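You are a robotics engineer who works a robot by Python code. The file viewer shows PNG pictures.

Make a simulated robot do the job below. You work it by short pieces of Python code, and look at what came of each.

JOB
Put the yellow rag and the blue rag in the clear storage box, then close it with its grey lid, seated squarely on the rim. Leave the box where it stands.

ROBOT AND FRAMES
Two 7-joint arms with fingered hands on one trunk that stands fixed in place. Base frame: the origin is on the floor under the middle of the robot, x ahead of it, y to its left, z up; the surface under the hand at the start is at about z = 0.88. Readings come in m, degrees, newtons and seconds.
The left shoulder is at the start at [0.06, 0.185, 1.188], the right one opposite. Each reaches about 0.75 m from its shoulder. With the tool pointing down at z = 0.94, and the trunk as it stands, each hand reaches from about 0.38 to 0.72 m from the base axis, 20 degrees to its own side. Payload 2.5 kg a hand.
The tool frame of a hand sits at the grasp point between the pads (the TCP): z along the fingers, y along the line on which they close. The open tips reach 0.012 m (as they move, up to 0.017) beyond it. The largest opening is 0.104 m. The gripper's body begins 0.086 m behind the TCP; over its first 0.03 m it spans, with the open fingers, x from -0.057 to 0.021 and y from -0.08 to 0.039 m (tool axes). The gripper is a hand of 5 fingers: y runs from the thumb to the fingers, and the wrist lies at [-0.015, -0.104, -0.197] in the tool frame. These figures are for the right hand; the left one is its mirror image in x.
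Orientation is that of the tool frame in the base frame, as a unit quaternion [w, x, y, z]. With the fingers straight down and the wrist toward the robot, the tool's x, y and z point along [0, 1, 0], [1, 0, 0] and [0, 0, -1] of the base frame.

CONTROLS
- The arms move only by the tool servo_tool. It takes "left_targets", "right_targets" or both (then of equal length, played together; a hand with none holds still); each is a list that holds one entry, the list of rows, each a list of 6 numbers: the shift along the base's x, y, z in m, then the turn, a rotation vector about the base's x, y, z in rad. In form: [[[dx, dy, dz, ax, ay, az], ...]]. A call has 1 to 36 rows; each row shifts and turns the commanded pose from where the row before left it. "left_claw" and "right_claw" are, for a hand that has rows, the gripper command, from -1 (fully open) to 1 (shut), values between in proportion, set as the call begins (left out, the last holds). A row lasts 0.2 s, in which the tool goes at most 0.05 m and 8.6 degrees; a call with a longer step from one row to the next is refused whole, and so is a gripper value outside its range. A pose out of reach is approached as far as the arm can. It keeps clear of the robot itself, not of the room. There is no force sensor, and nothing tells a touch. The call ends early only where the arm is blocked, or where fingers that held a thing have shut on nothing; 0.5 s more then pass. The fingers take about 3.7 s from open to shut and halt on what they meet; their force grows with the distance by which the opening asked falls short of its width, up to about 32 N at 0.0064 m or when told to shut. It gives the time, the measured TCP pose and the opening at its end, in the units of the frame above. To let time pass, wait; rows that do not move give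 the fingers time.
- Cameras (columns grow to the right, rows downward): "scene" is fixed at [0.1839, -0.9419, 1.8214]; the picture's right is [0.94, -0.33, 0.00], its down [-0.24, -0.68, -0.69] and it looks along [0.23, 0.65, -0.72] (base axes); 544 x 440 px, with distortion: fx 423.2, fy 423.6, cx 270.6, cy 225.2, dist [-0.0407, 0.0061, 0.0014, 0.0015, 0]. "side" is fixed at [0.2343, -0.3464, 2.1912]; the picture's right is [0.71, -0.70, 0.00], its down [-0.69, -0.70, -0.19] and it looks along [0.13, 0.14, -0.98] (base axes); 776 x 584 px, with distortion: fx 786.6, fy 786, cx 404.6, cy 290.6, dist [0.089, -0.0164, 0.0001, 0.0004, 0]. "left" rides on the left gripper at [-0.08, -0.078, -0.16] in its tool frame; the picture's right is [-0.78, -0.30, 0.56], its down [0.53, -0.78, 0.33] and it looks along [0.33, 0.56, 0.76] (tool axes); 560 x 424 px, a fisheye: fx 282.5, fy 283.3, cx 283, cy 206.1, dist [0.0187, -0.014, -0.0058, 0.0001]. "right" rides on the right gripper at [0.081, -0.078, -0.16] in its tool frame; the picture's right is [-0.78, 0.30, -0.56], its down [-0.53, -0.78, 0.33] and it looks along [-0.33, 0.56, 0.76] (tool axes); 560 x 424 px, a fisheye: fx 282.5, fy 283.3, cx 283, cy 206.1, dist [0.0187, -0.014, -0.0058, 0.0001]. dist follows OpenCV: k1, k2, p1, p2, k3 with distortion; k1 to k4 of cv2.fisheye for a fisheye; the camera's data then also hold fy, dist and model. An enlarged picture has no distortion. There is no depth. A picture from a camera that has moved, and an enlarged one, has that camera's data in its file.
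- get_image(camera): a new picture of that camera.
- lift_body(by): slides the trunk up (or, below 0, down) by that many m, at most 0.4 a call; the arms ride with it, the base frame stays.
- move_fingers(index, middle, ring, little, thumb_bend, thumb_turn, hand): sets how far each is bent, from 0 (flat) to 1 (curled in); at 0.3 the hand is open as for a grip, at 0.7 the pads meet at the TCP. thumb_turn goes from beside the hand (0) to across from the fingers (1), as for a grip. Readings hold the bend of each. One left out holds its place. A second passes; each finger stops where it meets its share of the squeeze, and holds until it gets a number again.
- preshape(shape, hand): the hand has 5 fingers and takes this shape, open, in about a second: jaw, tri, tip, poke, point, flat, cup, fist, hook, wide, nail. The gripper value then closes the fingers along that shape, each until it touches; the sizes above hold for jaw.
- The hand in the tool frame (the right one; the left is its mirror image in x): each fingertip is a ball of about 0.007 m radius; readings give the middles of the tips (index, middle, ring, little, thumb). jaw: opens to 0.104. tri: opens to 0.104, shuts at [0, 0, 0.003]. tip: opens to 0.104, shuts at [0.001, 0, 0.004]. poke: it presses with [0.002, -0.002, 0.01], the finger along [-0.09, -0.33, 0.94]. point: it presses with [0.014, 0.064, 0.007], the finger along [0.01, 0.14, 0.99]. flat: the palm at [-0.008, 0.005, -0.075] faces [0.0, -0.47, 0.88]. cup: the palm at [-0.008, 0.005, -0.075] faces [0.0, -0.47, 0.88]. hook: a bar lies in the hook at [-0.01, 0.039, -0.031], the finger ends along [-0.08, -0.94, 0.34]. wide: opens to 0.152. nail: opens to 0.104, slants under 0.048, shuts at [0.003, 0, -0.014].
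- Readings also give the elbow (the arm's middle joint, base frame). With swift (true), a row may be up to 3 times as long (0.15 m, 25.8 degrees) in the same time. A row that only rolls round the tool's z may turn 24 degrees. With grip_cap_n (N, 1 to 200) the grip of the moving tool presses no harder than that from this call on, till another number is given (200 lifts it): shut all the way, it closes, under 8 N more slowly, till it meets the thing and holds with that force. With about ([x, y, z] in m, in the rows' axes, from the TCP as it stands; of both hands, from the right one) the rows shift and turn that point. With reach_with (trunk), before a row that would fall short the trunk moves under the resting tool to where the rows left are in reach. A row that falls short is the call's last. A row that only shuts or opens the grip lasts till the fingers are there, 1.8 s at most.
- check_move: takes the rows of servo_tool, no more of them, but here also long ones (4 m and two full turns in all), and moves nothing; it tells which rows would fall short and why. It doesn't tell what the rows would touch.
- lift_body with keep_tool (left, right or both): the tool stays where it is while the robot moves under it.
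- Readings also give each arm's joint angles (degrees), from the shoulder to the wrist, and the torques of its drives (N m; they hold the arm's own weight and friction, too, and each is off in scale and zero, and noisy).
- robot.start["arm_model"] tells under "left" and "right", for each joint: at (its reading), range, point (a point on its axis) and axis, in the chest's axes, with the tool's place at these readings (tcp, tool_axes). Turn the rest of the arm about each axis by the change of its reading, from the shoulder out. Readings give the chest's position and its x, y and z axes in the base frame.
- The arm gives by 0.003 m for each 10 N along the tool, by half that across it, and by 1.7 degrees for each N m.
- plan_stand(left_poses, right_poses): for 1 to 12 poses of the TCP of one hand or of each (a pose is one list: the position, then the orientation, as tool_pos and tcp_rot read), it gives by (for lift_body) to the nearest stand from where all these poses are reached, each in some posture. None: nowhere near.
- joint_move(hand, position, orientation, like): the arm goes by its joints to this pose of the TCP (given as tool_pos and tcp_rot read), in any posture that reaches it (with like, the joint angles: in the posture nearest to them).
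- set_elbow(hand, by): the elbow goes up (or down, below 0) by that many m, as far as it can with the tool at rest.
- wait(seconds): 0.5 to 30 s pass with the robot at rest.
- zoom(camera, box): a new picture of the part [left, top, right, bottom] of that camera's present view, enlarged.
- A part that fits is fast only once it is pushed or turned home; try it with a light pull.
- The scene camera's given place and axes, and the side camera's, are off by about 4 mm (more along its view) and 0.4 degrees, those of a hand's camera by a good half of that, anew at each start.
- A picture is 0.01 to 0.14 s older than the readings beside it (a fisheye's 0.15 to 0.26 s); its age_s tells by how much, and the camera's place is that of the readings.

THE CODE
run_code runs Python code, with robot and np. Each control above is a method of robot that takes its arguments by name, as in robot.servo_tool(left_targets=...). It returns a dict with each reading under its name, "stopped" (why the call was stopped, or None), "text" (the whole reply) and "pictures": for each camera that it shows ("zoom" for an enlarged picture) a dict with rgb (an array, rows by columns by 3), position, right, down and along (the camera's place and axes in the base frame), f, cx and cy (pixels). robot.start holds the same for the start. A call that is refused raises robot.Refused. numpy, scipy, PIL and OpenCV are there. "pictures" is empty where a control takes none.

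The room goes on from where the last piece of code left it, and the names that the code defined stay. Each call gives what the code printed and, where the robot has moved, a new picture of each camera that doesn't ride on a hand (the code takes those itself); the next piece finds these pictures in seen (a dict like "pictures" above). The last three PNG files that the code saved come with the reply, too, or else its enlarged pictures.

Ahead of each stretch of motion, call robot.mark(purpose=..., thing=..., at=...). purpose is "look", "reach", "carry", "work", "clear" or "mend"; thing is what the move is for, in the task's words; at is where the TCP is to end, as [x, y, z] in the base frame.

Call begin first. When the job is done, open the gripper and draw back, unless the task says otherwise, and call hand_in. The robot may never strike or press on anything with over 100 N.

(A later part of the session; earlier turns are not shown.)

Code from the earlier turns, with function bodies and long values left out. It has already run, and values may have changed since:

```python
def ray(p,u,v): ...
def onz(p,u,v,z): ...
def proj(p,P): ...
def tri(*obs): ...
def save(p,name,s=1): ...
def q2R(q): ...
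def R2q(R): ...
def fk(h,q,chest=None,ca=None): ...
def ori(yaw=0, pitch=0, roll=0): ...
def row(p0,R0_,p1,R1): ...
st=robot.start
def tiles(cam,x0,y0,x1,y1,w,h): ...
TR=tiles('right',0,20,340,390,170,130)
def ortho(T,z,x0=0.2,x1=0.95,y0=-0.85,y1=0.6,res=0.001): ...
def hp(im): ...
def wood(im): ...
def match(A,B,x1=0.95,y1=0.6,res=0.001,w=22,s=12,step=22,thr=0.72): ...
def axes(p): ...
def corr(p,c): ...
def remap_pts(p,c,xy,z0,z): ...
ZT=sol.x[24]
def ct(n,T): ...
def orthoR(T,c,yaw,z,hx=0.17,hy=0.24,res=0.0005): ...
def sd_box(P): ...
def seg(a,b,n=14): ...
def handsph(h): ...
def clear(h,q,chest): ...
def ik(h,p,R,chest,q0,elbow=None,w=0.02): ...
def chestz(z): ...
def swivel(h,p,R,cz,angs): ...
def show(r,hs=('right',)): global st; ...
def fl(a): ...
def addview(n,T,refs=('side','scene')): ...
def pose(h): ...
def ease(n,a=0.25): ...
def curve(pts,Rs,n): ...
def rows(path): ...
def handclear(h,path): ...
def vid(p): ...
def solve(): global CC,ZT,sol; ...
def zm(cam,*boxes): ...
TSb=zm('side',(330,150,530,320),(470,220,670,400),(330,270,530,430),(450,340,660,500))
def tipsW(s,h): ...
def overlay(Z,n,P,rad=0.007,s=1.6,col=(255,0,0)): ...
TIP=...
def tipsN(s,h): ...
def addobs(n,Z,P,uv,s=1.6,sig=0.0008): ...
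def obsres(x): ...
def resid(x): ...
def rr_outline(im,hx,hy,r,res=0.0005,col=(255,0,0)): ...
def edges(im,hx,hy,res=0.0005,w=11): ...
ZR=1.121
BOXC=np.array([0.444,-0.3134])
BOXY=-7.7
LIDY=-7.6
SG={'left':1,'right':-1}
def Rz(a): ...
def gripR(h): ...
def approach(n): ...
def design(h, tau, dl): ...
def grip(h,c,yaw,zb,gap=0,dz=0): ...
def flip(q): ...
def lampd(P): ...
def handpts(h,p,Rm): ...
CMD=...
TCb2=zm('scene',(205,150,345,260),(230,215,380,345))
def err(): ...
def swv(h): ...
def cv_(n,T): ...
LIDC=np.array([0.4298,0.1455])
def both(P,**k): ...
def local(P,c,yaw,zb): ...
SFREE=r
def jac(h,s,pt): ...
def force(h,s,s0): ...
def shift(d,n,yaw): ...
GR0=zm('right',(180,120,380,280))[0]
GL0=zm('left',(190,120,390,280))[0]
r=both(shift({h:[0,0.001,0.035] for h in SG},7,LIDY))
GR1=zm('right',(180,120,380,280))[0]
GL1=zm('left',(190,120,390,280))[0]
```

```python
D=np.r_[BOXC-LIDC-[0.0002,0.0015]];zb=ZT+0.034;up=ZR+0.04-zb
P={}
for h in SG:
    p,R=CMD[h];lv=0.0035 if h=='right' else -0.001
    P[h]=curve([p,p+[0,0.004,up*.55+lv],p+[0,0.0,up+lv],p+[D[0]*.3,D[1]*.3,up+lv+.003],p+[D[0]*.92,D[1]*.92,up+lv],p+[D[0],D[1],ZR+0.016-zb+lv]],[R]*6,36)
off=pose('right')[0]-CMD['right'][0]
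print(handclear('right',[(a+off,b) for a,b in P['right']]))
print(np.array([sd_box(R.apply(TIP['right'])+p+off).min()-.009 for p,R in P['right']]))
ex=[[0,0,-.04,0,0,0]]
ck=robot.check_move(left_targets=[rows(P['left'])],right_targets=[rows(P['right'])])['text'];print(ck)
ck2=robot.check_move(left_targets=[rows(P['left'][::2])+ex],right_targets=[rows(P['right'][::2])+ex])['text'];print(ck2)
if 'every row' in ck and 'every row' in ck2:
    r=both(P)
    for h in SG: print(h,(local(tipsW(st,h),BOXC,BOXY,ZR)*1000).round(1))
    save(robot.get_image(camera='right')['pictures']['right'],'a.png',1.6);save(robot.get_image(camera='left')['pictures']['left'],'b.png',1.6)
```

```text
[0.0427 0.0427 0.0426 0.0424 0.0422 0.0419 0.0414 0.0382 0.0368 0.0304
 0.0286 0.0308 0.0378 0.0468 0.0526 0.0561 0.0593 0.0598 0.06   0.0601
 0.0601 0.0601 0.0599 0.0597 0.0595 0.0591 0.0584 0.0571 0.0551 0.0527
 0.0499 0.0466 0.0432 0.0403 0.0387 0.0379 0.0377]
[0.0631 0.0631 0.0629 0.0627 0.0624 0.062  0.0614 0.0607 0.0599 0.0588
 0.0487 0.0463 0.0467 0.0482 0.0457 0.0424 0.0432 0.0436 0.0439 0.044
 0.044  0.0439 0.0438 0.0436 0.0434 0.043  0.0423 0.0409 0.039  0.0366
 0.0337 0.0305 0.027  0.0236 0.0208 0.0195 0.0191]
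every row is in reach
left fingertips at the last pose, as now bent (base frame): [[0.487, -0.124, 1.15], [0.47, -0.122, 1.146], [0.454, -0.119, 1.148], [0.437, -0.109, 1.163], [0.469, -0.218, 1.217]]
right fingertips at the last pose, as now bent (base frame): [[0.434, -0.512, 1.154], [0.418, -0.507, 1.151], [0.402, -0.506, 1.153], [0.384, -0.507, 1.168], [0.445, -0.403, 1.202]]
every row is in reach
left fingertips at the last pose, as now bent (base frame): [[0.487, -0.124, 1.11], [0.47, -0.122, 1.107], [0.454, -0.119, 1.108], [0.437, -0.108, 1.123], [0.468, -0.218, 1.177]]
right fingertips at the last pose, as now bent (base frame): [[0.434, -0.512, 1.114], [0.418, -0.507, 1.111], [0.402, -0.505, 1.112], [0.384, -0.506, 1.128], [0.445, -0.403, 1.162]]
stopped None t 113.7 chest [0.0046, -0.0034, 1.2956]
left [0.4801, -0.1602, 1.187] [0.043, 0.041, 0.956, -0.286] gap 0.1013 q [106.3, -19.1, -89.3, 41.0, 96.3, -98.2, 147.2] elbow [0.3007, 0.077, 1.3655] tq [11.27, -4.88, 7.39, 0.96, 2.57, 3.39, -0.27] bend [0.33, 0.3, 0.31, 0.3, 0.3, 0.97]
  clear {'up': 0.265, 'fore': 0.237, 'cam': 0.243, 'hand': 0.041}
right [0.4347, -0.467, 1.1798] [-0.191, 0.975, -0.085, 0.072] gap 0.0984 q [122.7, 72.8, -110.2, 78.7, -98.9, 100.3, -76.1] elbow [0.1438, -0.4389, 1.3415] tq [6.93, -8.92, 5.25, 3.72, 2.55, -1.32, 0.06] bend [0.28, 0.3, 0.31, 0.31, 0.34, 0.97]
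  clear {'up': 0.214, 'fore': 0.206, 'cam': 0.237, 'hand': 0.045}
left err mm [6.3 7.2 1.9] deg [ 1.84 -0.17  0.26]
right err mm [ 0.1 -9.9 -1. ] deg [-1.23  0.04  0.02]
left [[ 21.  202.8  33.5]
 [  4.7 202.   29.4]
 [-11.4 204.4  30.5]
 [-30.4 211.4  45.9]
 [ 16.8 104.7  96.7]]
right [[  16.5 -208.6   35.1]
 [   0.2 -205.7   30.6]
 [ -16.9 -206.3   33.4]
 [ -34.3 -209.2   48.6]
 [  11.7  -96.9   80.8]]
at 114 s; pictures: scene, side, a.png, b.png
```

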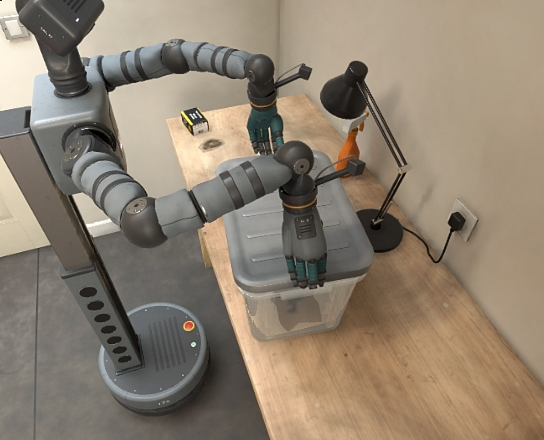

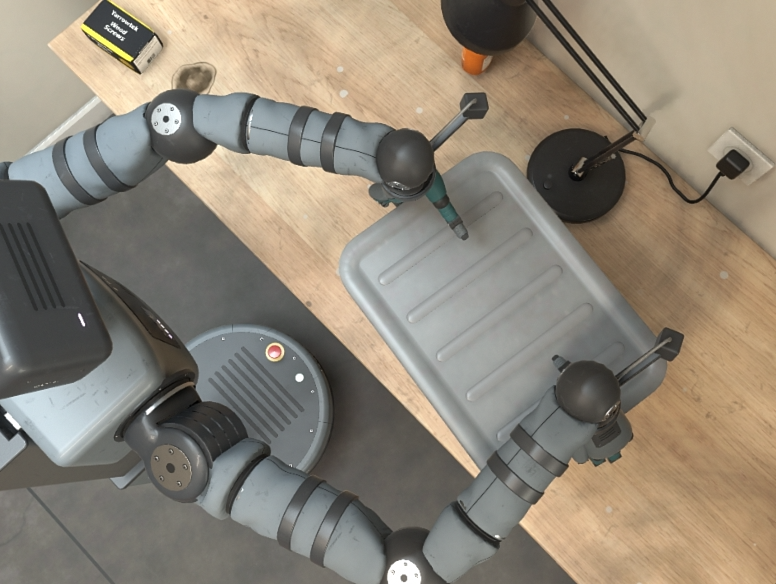

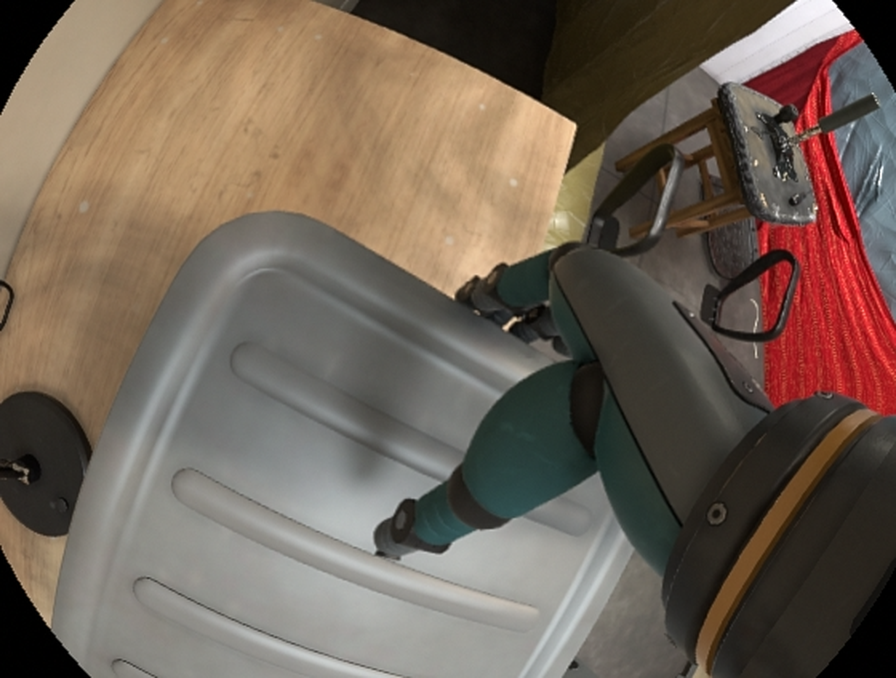

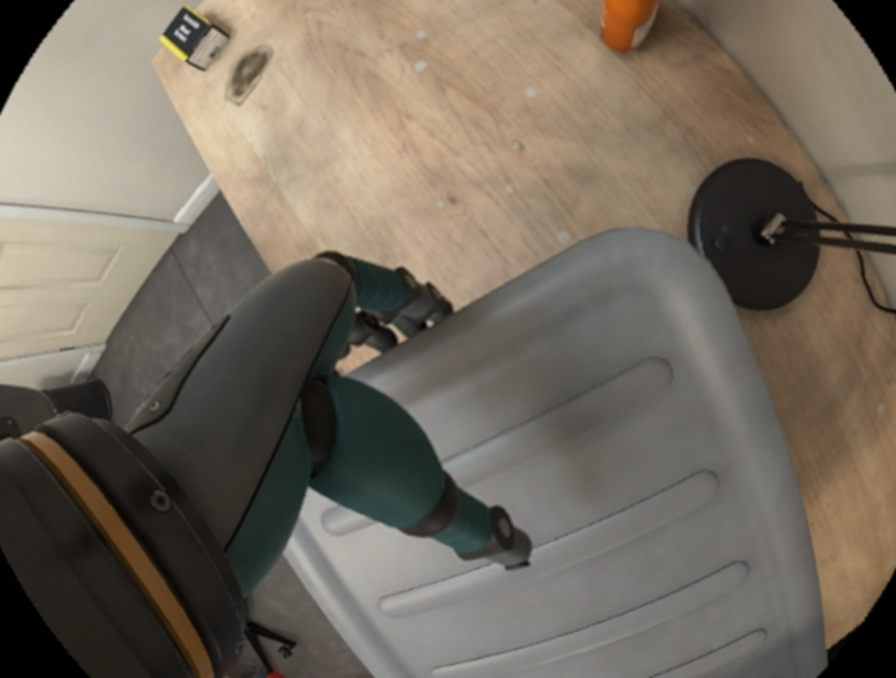

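```python
def lidviews():
    return zm('side',(330,140,560,330),(440,210,680,400),(360,270,640,500)),zm('scene',(205,140,385,300))
S5,C5=lidviews()
zl=ZR+0.04
A=[orthoR(ct('side',S5),BOXC,BOXY,zl),orthoR(ct('scene',C5),BOXC,BOXY,zl)]
for im in A: print('lid',edges(im,.1445,.2,w=18))
save(np.vstack([rr_outline(i,.1445,.2,.046) for i in A]),'a.png')
Bx=[orthoR(ct('side',TSb),BOXC,BOXY,ZR),orthoR(ct('scene',TCb2),BOXC,BOXY,ZR),orthoR(cv_('right',TR),BOXC,BOXY,ZR)]
for im in Bx: print('box',edges(im,.1405,.1955))
save(np.vstack([rr_outline(i,.1405,.1955,.042) for i in Bx[:2]]),'b.png');save(C5[0],'c.png',1.8)
```

```text
lid {'far': [147.2, 147.0, 146.8, 146.3, 145.6], 'near': [-143.3, -143.6, -144.1, -144.5, -145.0], 'left': [197.2, 202.9, 201.1, 198.1, 198.5], 'right': [-202.1, -194.6, -198.5, -204.9, -207.3]}
lid {'far': [146.6, 147.5, 145.8, 146.5, 146.1], 'near': [-143.2, -151.9, -144.4, -144.4, -144.8], 'left': [206.0, 197.0, 200.1, 199.4, 199.3], 'right': [-200.0, -199.9, -207.7, -193.0, -199.5]}
box {'far': [140.1, 139.9, 139.8, 139.6, 139.3], 'near': [-140.4, -140.5, -140.9, -141.1, -144.2], 'left': [194.6, 194.7, 195.1, 195.3, 195.5], 'right': [-195.2, -195.1, -194.9, -194.6, -194.6]}
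box {'far': [139.4, 139.3, 139.1, 139.8, 139.3], 'near': [-139.1, -139.4, -141.0, -141.0, -140.9], 'left': [192.4, 192.7, 200.8, 199.5, 198.0], 'right': [-195.9, -198.6, -199.9, -193.7, -195.5]}
box {'far': [139.9, 140.0, 139.2, 139.0, 138.2], 'near': [-140.6, -140.6, -141.3, -141.4, -141.6], 'left': [194.0, 194.1, 194.2, 190.4, 190.5], 'right': [-194.9, -194.8, -194.8, -191.4, -199.0]}
at 114 s; pictures: a.png, b.png, c.png
```

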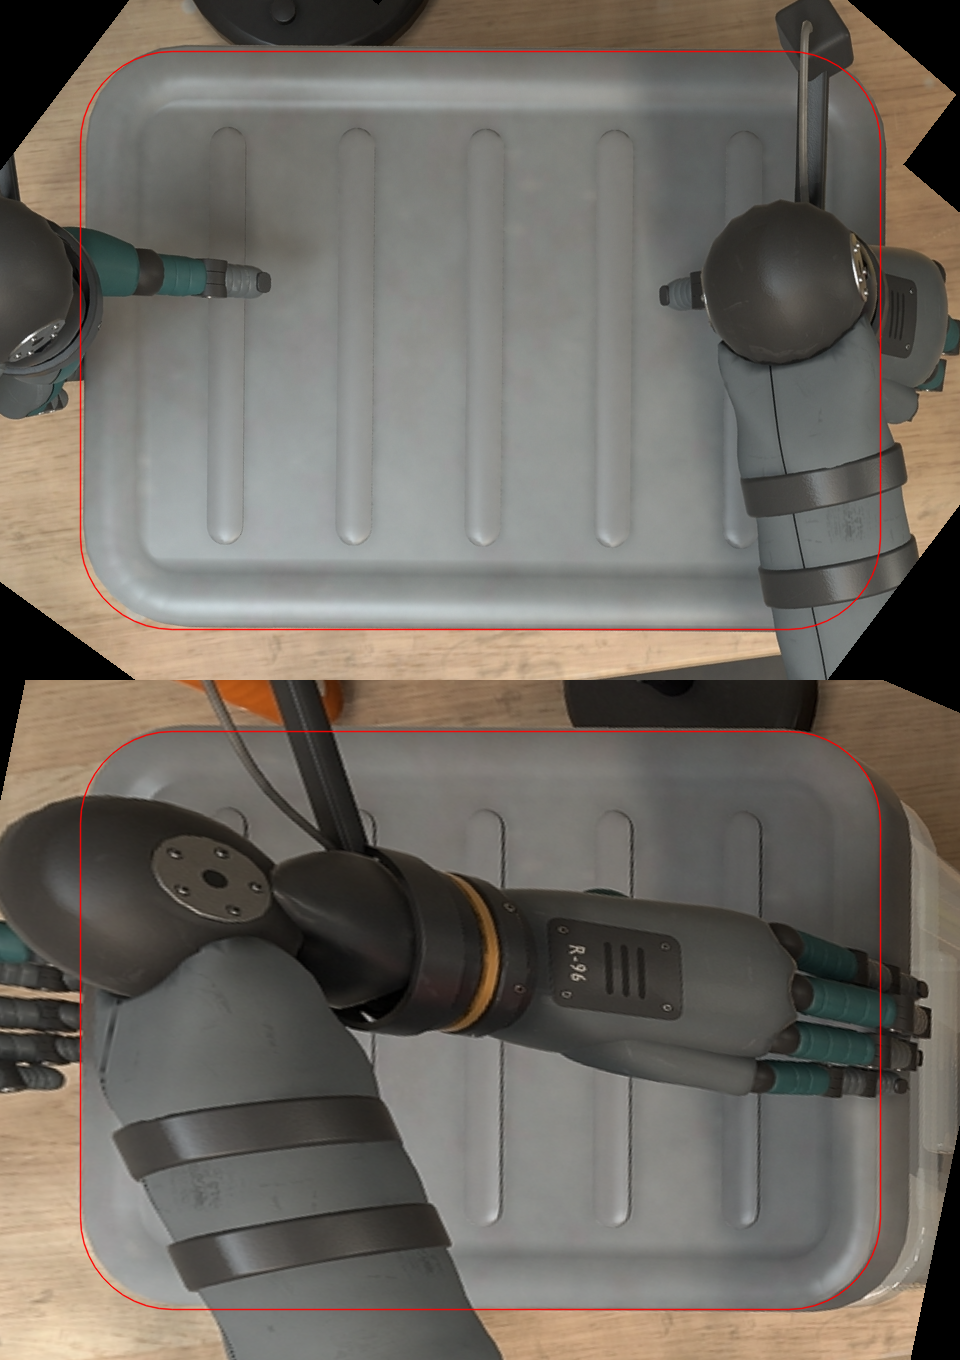

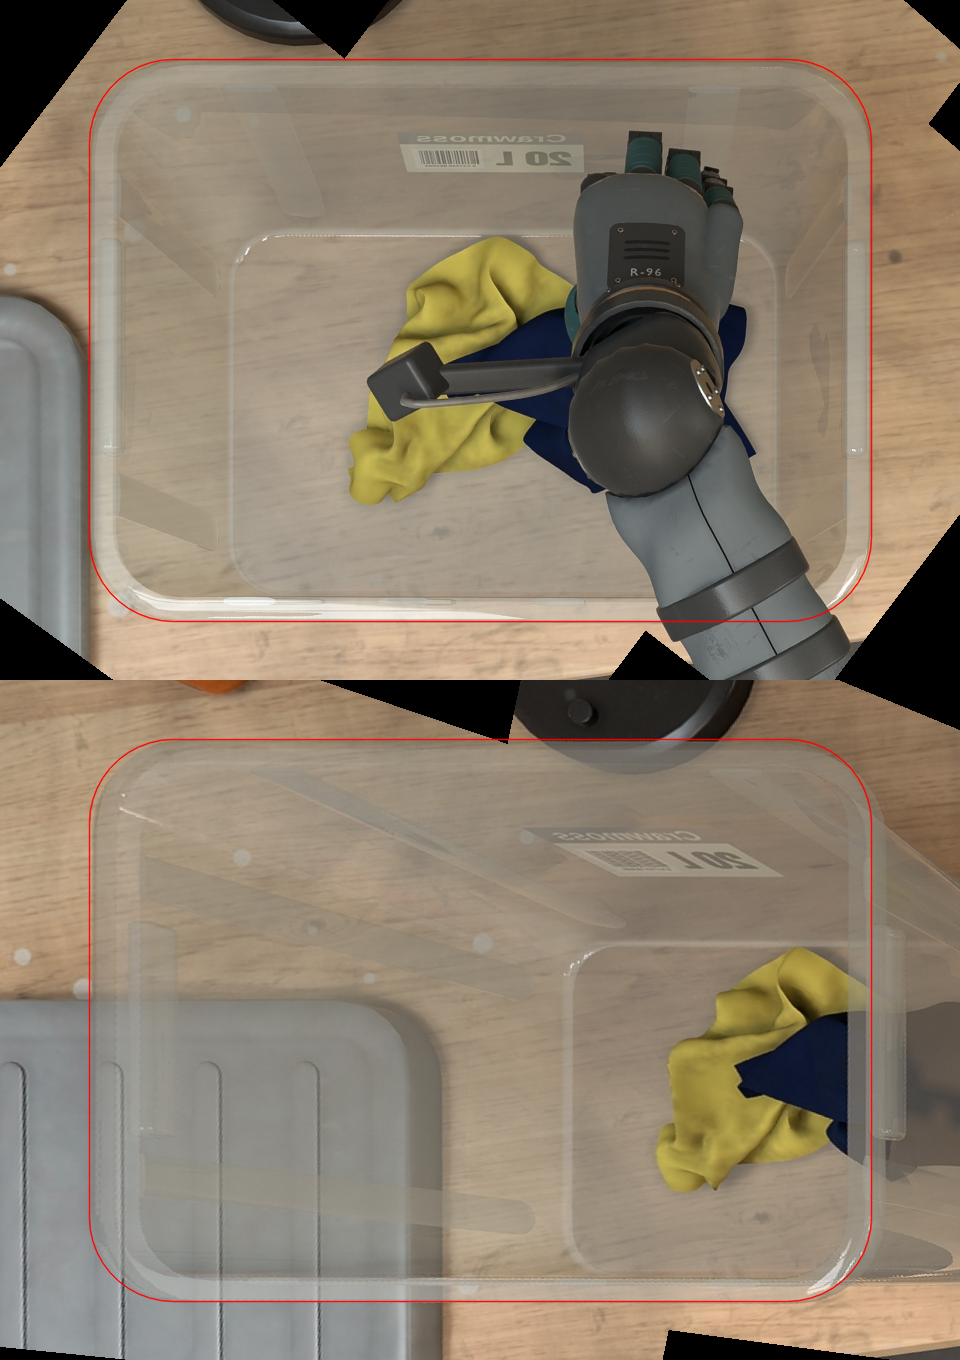

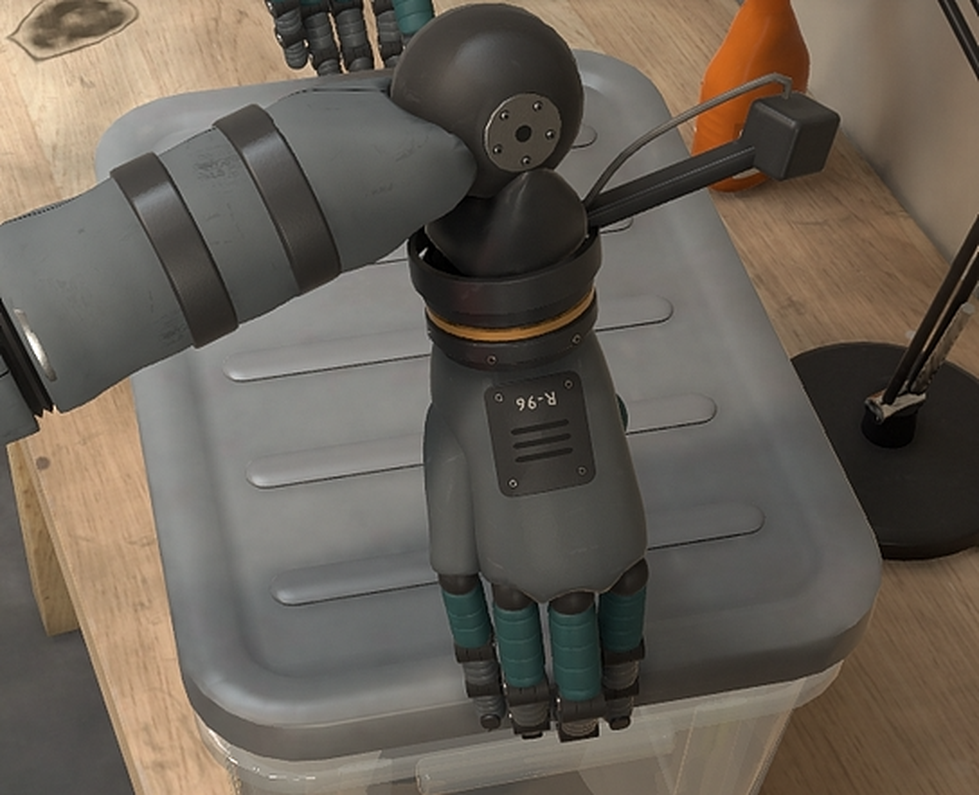

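```python
BOXC=BOXC+Rz(BOXY).apply([-0.00055,0.0001,0])[:2];BOXY=-7.92
r=both(shift({'left':[-0.0024,0.0028,-0.0165],'right':[-0.0013,0.0028,-0.0165]},6,BOXY))
for h in SG: print(h,(local(tipsW(st,h),BOXC,BOXY,ZR)*1000).round(1)[:3])
def lidcheck(zl):
    global S5,C5
    S5,C5=lidviews()
    A=[orthoR(ct('side',S5),BOXC,BOXY,zl),orthoR(ct('scene',C5),BOXC,BOXY,zl)]
    for im in A: print('lid',edges(im,.1445,.2,w=11))
    save(np.vstack([rr_outline(i,.1445,.2,.046) for i in A]),'a.png')
    save(zm('scene',(225,240,385,350))[0],'c.png',1.8)
lidcheck(ZR+0.0225);SH=st
```

```text
stopped None t 115.4 chest [0.0046, -0.0034, 1.2956]
left [0.4775, -0.157, 1.169] [0.043, 0.041, 0.956, -0.287] gap 0.1015 q [104.2, -16.9, -89.9, 45.9, 95.3, -96.5, 149.7] elbow [0.3062, 0.0872, 1.3578] tq [11.46, -4.08, 7.76, 0.92, 2.26, 3.28, -0.32] bend [0.32, 0.3, 0.3, 0.3, 0.3, 0.97]
  clear {'up': 0.263, 'fore': 0.225, 'cam': 0.226, 'hand': 0.028}
right [0.4328, -0.4659, 1.1631] [-0.192, 0.975, -0.087, 0.072] gap 0.0966 q [120.8, 74.1, -110.6, 80.9, -99.1, 98.2, -74.4] elbow [0.1441, -0.4426, 1.3364] tq [6.57, -8.38, 5.27, 3.78, 2.47, -1.36, 0.04] bend [0.3, 0.31, 0.31, 0.31, 0.34, 0.97]
  clear {'up': 0.211, 'fore': 0.197, 'cam': 0.22, 'hand': 0.028}
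left err mm [5.7 7.3 0.4] deg [ 1.73 -0.17  0.25]
right err mm [ -0.9 -11.7  -1.2] deg [-1.1   0.08 -0.2 ]
left [[ 17.7 205.9  15.3]
 [  1.5 204.7  11.3]
 [-15.8 206.9  11.8]]
right [[  16.5 -205.    17.8]
 [  -1.4 -203.7   14.4]
 [ -17.8 -205.5   16.6]]
lid {'far': [145.5, 146.2, 145.7, 145.6, 145.1], 'near': [-145.1, -145.2, -145.4, -145.5, -145.6], 'left': [200.6, 204.3, 205.3, 200.5, 200.6], 'right': [-199.1, -199.0, -195.9, -203.7, -199.4]}
lid {'far': [145.0, 146.5, 145.0, 146.3, 146.1], 'near': [-144.8, -141.5, -145.4, -145.4, -145.4], 'left': [203.8, 195.2, 203.1, 201.8, 201.2], 'right': [-195.4, -203.6, -205.5, -204.9, -196.6]}
at 117 s; pictures: scene, side, a.png, c.png
```

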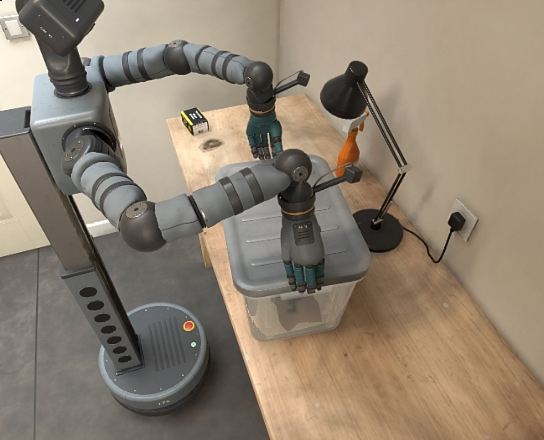

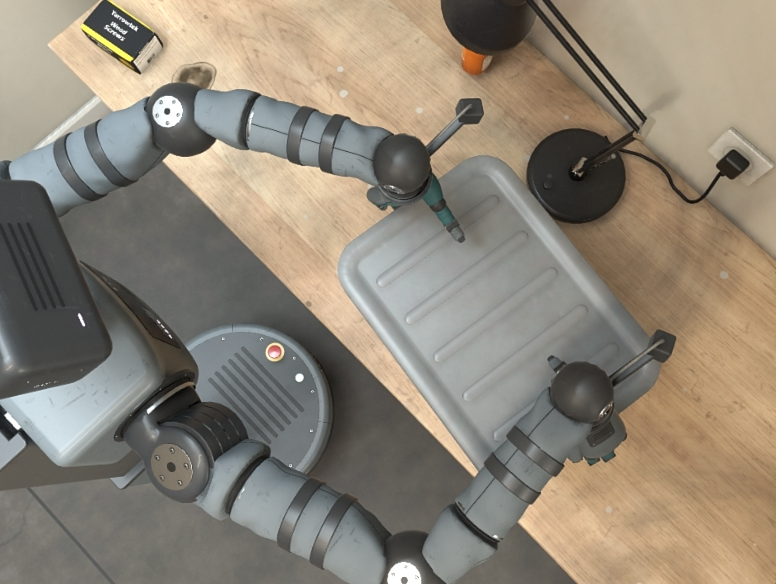

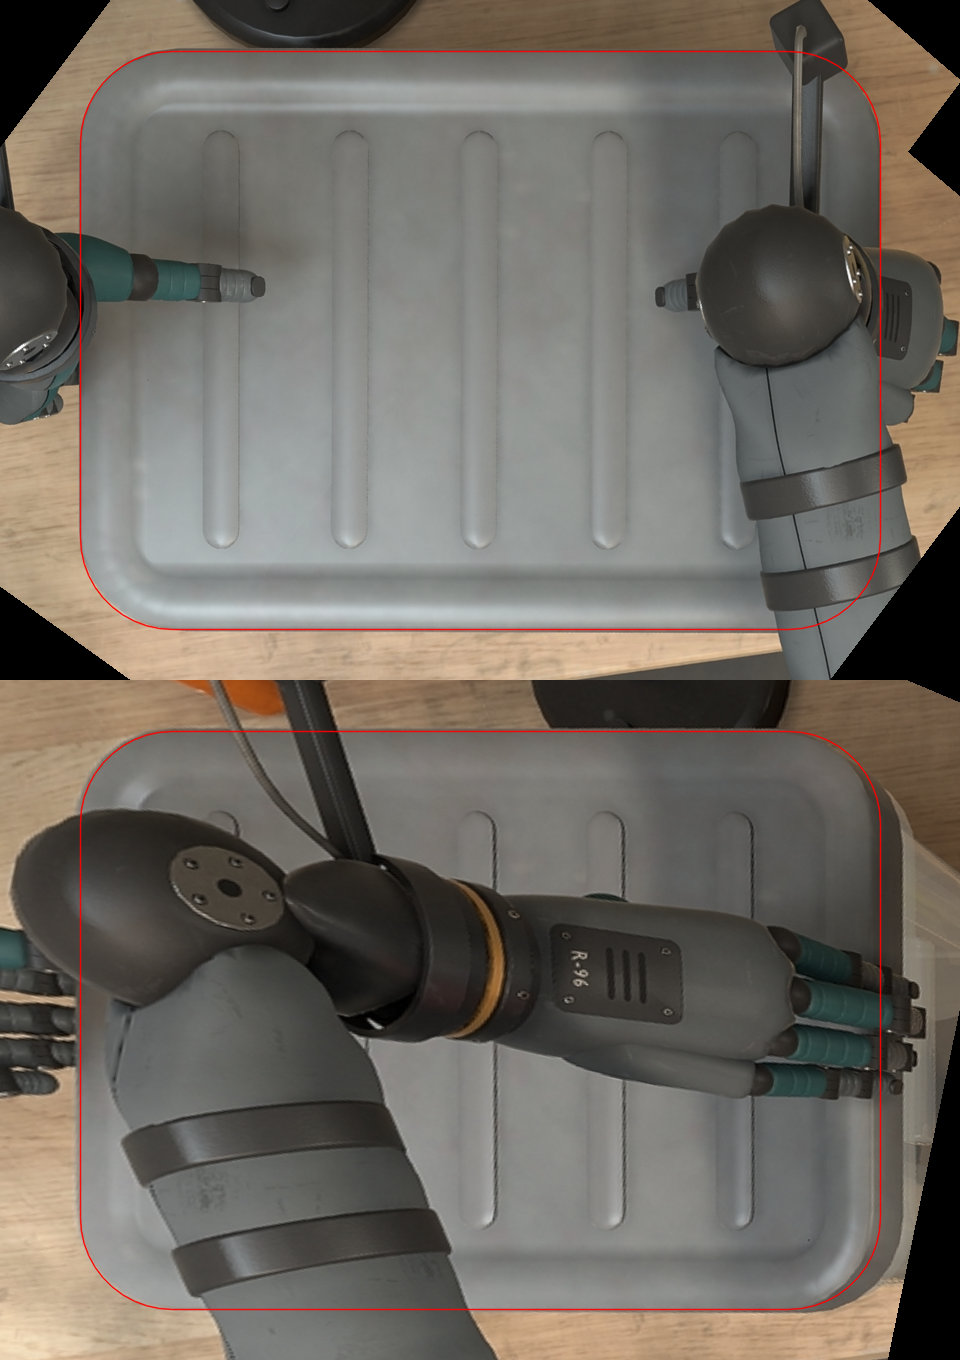

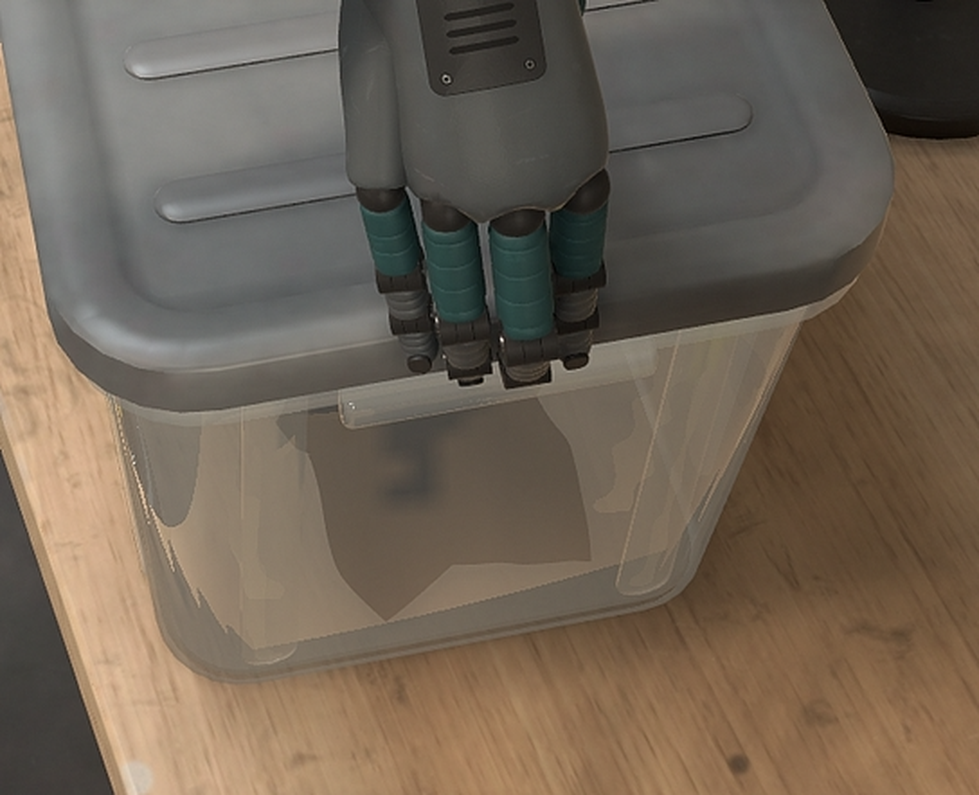

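```python
r=both(shift({'left':[0,-0.0003,-0.0205],'right':[0,-0.0003,-0.0215]},8,BOXY))
for h in SG: print(h,(local(tipsW(st,h),BOXC,BOXY,ZR)*1000).round(1)[:3],force(h,st,SH))
lidcheck(ZR+0.0025)
```

```text
stopped None t 119.2 chest [0.0043, -0.003, 1.2955]
left [0.477, -0.1577, 1.1523] [0.044, 0.042, 0.956, -0.288] gap 0.1021 q [103.1, -16.2, -93.1, 48.1, 96.6, -93.4, 151.0] elbow [0.3071, 0.0872, 1.3504] tq [9.4, -4.86, 6.78, 0.35, 2.11, 2.97, -0.42] bend [0.32, 0.3, 0.3, 0.3, 0.3, 0.97]
  clear {'up': 0.261, 'fore': 0.211, 'cam': 0.207, 'hand': 0.017}
right [0.4346, -0.4636, 1.1417] [-0.192, 0.975, -0.085, 0.073] gap 0.0981 q [118.3, 75.1, -111.2, 82.4, -99.5, 95.0, -73.2] elbow [0.1368, -0.441, 1.3324] tq [5.57, -8.23, 4.57, 3.18, 2.32, -0.95, 0.01] bend [0.28, 0.3, 0.3, 0.31, 0.34, 0.97]
  clear {'up': 0.207, 'fore': 0.186, 'cam': 0.2, 'hand': 0.012}
left err mm [5.3 6.9 4.2] deg [ 1.62 -0.3   0.17]
right err mm [ 0.9 -9.1 -1.1] deg [-1.13 -0.08  0.  ]
left [[ 17.5 205.1  -1.5]
 [  1.2 203.9  -5.5]
 [-16.6 205.8  -4.9]] [ 0.5894  1.6245 -4.4279]
right [[  17.7 -206.1   -4.3]
 [   1.5 -202.2   -7.2]
 [ -15.4 -203.8   -6. ]] [-1.3833 -1.1506 -1.3237]
lid {'far': [145.2, 145.9, 145.8, 145.8, 145.3], 'near': [-145.2, -145.1, -145.1, -145.0, -145.1], 'left': [200.7, 204.5, 199.1, 200.7, 200.8], 'right': [-199.0, -199.0, -195.2, -203.0, -201.3]}
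lid {'far': [144.8, 147.0, 144.9, 146.3, 146.4], 'near': [-144.9, -138.9, -145.2, -145.0, -144.9], 'left': [202.5, 203.1, 204.9, 203.3, 203.5], 'right': [-196.2, -197.6, -204.9, -197.3, -197.3]}
at 119 s; pictures: scene, side, a.png, c.png
```

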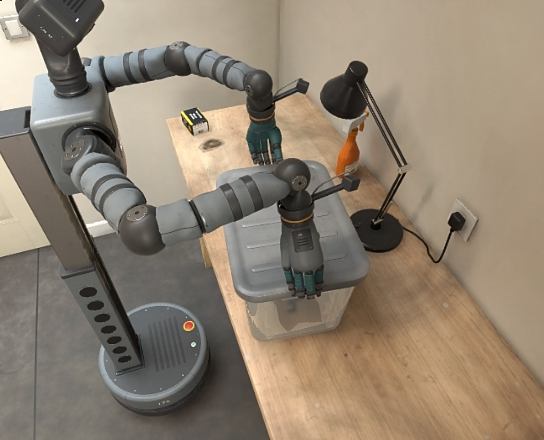

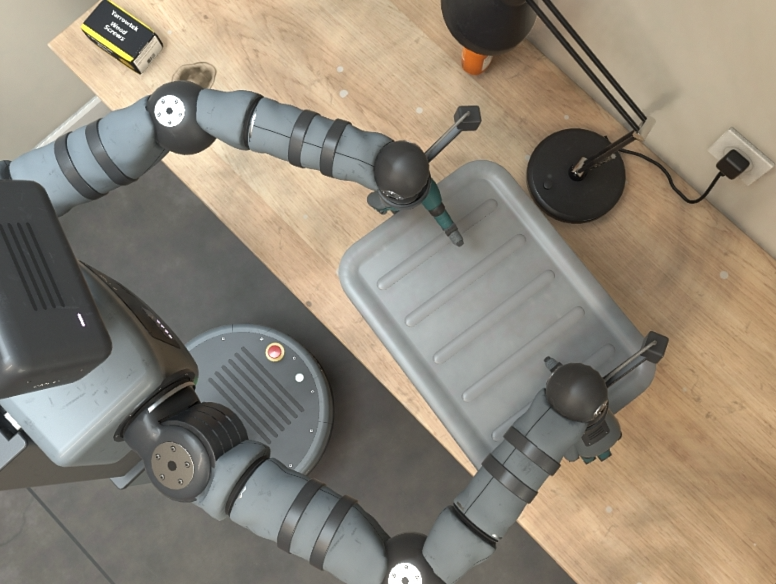

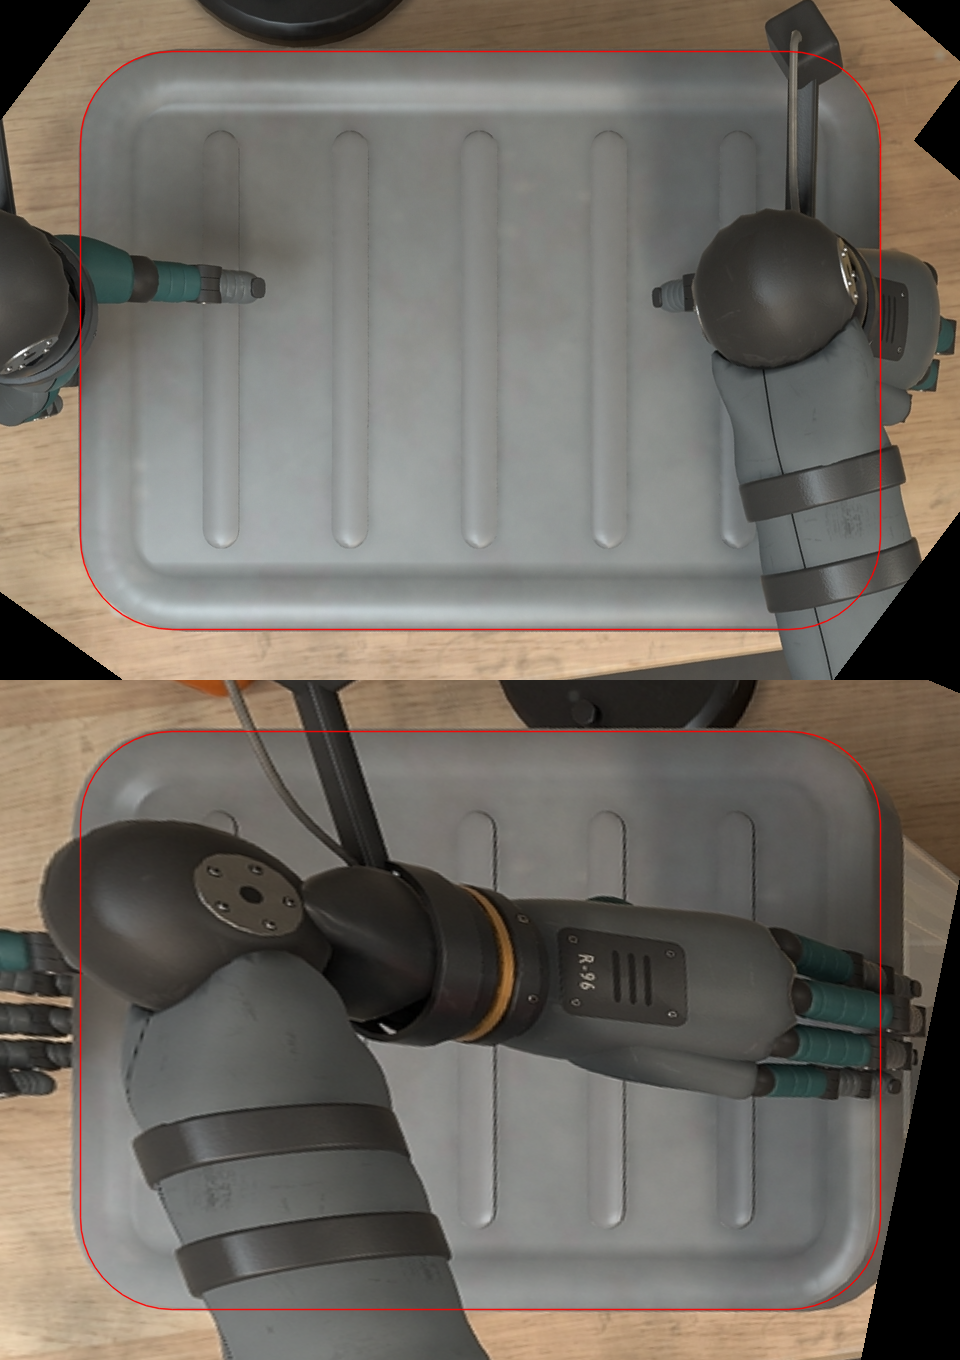

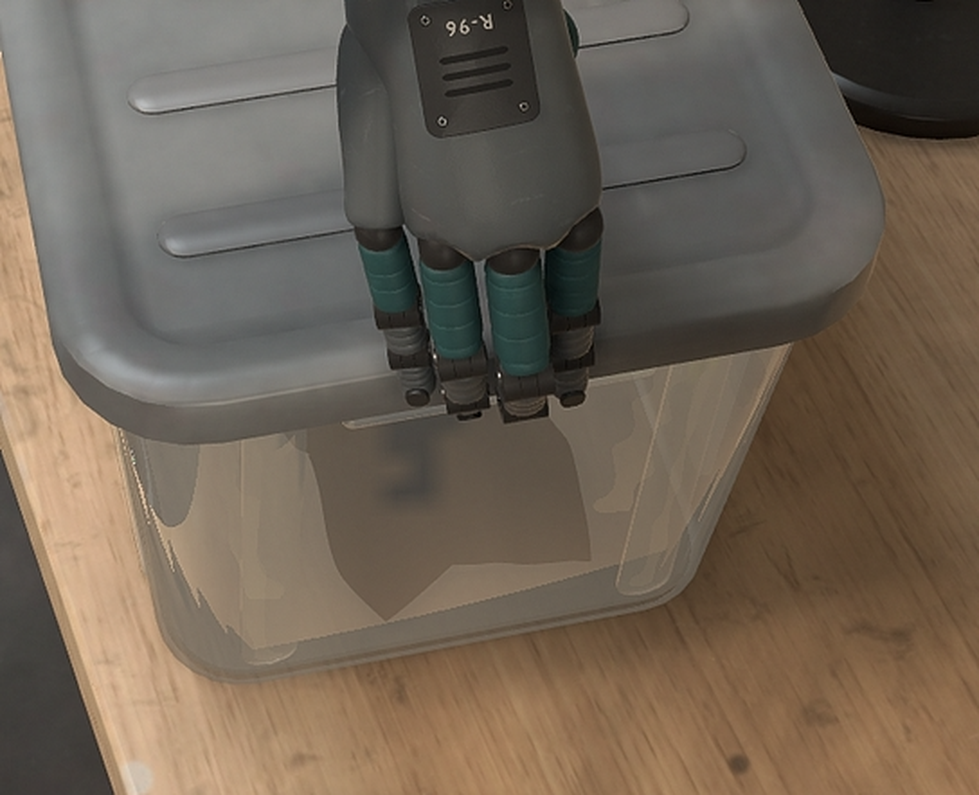

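```python
REF=zm('scene',(215,235,300,305),(320,225,385,300),(212,150,345,215))
robot.mark(purpose='work',thing='grey lid',at=fl(pose('right')[0]+[0.002,0.016,0.02]))
P={}
for h in SG:
    s=SG[h];p,R=CMD[h];dx=0.0035 if h=='left' else 0;z0=0.002 if h=='left' else 0
    pts=[[0,0,0],[dx,s*0.016,z0],[dx,s*0.019,z0+0.012],[dx,s*0.016,z0+0.030],[dx,-s*0.0065,z0+0.031],[dx,-s*0.0065,z0+0.022]]
    a=curve([p+Rz(BOXY).apply(q) for q in pts],[R]*6,12);e=a[-1][0]
    P[h]=a+curve([e,e+[0,0,-0.015]],[R,R],6)[1:]
r=both(P)
for h in SG: print(h,(local(tipsW(st,h),BOXC,BOXY,ZR)*1000).round(1)[:3],force(h,st,SH))
def cmp():
    N=zm('scene',(215,235,300,305),(320,225,385,300),(212,150,345,215))
    save(np.vstack([np.hstack([a['rgb'] for a in REF]),np.hstack([a['rgb'] for a in N]),np.hstack([np.clip(128+3*(a['rgb'].astype(int)-b['rgb']),0,255) for a,b in zip(N,REF)])]),'b.png');return N
lidcheck(ZR+0.0035);N=cmp()
```

```text
stopped None t 123.3 chest [-0.0029, -0.0014, 1.2966]
left [0.4739, -0.1679, 1.1705] [0.04, 0.046, 0.956, -0.288] gap 0.1005 q [104.1, -22.2, -90.9, 36.8, 96.0, -96.4, 145.4] elbow [0.2963, 0.0644, 1.3533] tq [-1.89, -0.88, -1.84, 0.51, 1.16, -1.19, -0.17] bend [0.31, 0.35, 0.34, 0.3, 0.3, 0.97]
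  clear {'up': 0.252, 'fore': 0.22, 'cam': 0.224, 'hand': 0.02}
right [0.434, -0.4526, 1.1633] [-0.179, 0.977, -0.084, 0.077] gap 0.0962 q [118.2, 72.6, -108.9, 82.0, -100.2, 97.9, -72.0] elbow [0.1509, -0.4391, 1.335] tq [-2.46, -1.52, -2.06, 1.06, 1.71, 0.03, 0.04] bend [0.32, 0.33, 0.3, 0.31, 0.34, 0.97]
  clear {'up': 0.212, 'fore': 0.196, 'cam': 0.217, 'hand': 0.023}
left err mm [-0.4  3.6 13.4] deg [ 1.66 -0.01 -0.4 ]
right err mm [-0.6 -4.6 13.5] deg [-2.67 -0.4  -0.07]
left [[ 16.1 194.5  16.7]
 [  0.8 188.6  15. ]
 [-15.5 190.   15.3]] [ -1.0436  20.4631 -34.3181]
right [[  16.9 -190.1   19.5]
 [   0.1 -189.4   17.2]
 [ -17.4 -193.7   16.8]] [ -3.4267 -11.4594 -22.4476]
lid {'far': [144.9, 145.6, 145.7, 145.6, 145.5], 'near': [-145.2, -145.1, -145.0, -144.7, -144.7], 'left': [200.8, 197.4, 196.7, 200.5, 200.6], 'right': [-198.5, -198.3, -195.1, -198.9, -198.8]}
lid {'far': [144.9, 144.5, 144.6, 146.0, 146.3], 'near': [-145.9, -144.0, -145.0, -144.8, -144.5], 'left': [200.6, 202.0, 200.3, 201.8, 203.9], 'right': [-196.2, -204.1, -200.1, -197.8, -197.8]}
at 125 s; pictures: scene, side, a.png, c.png, b.png
```

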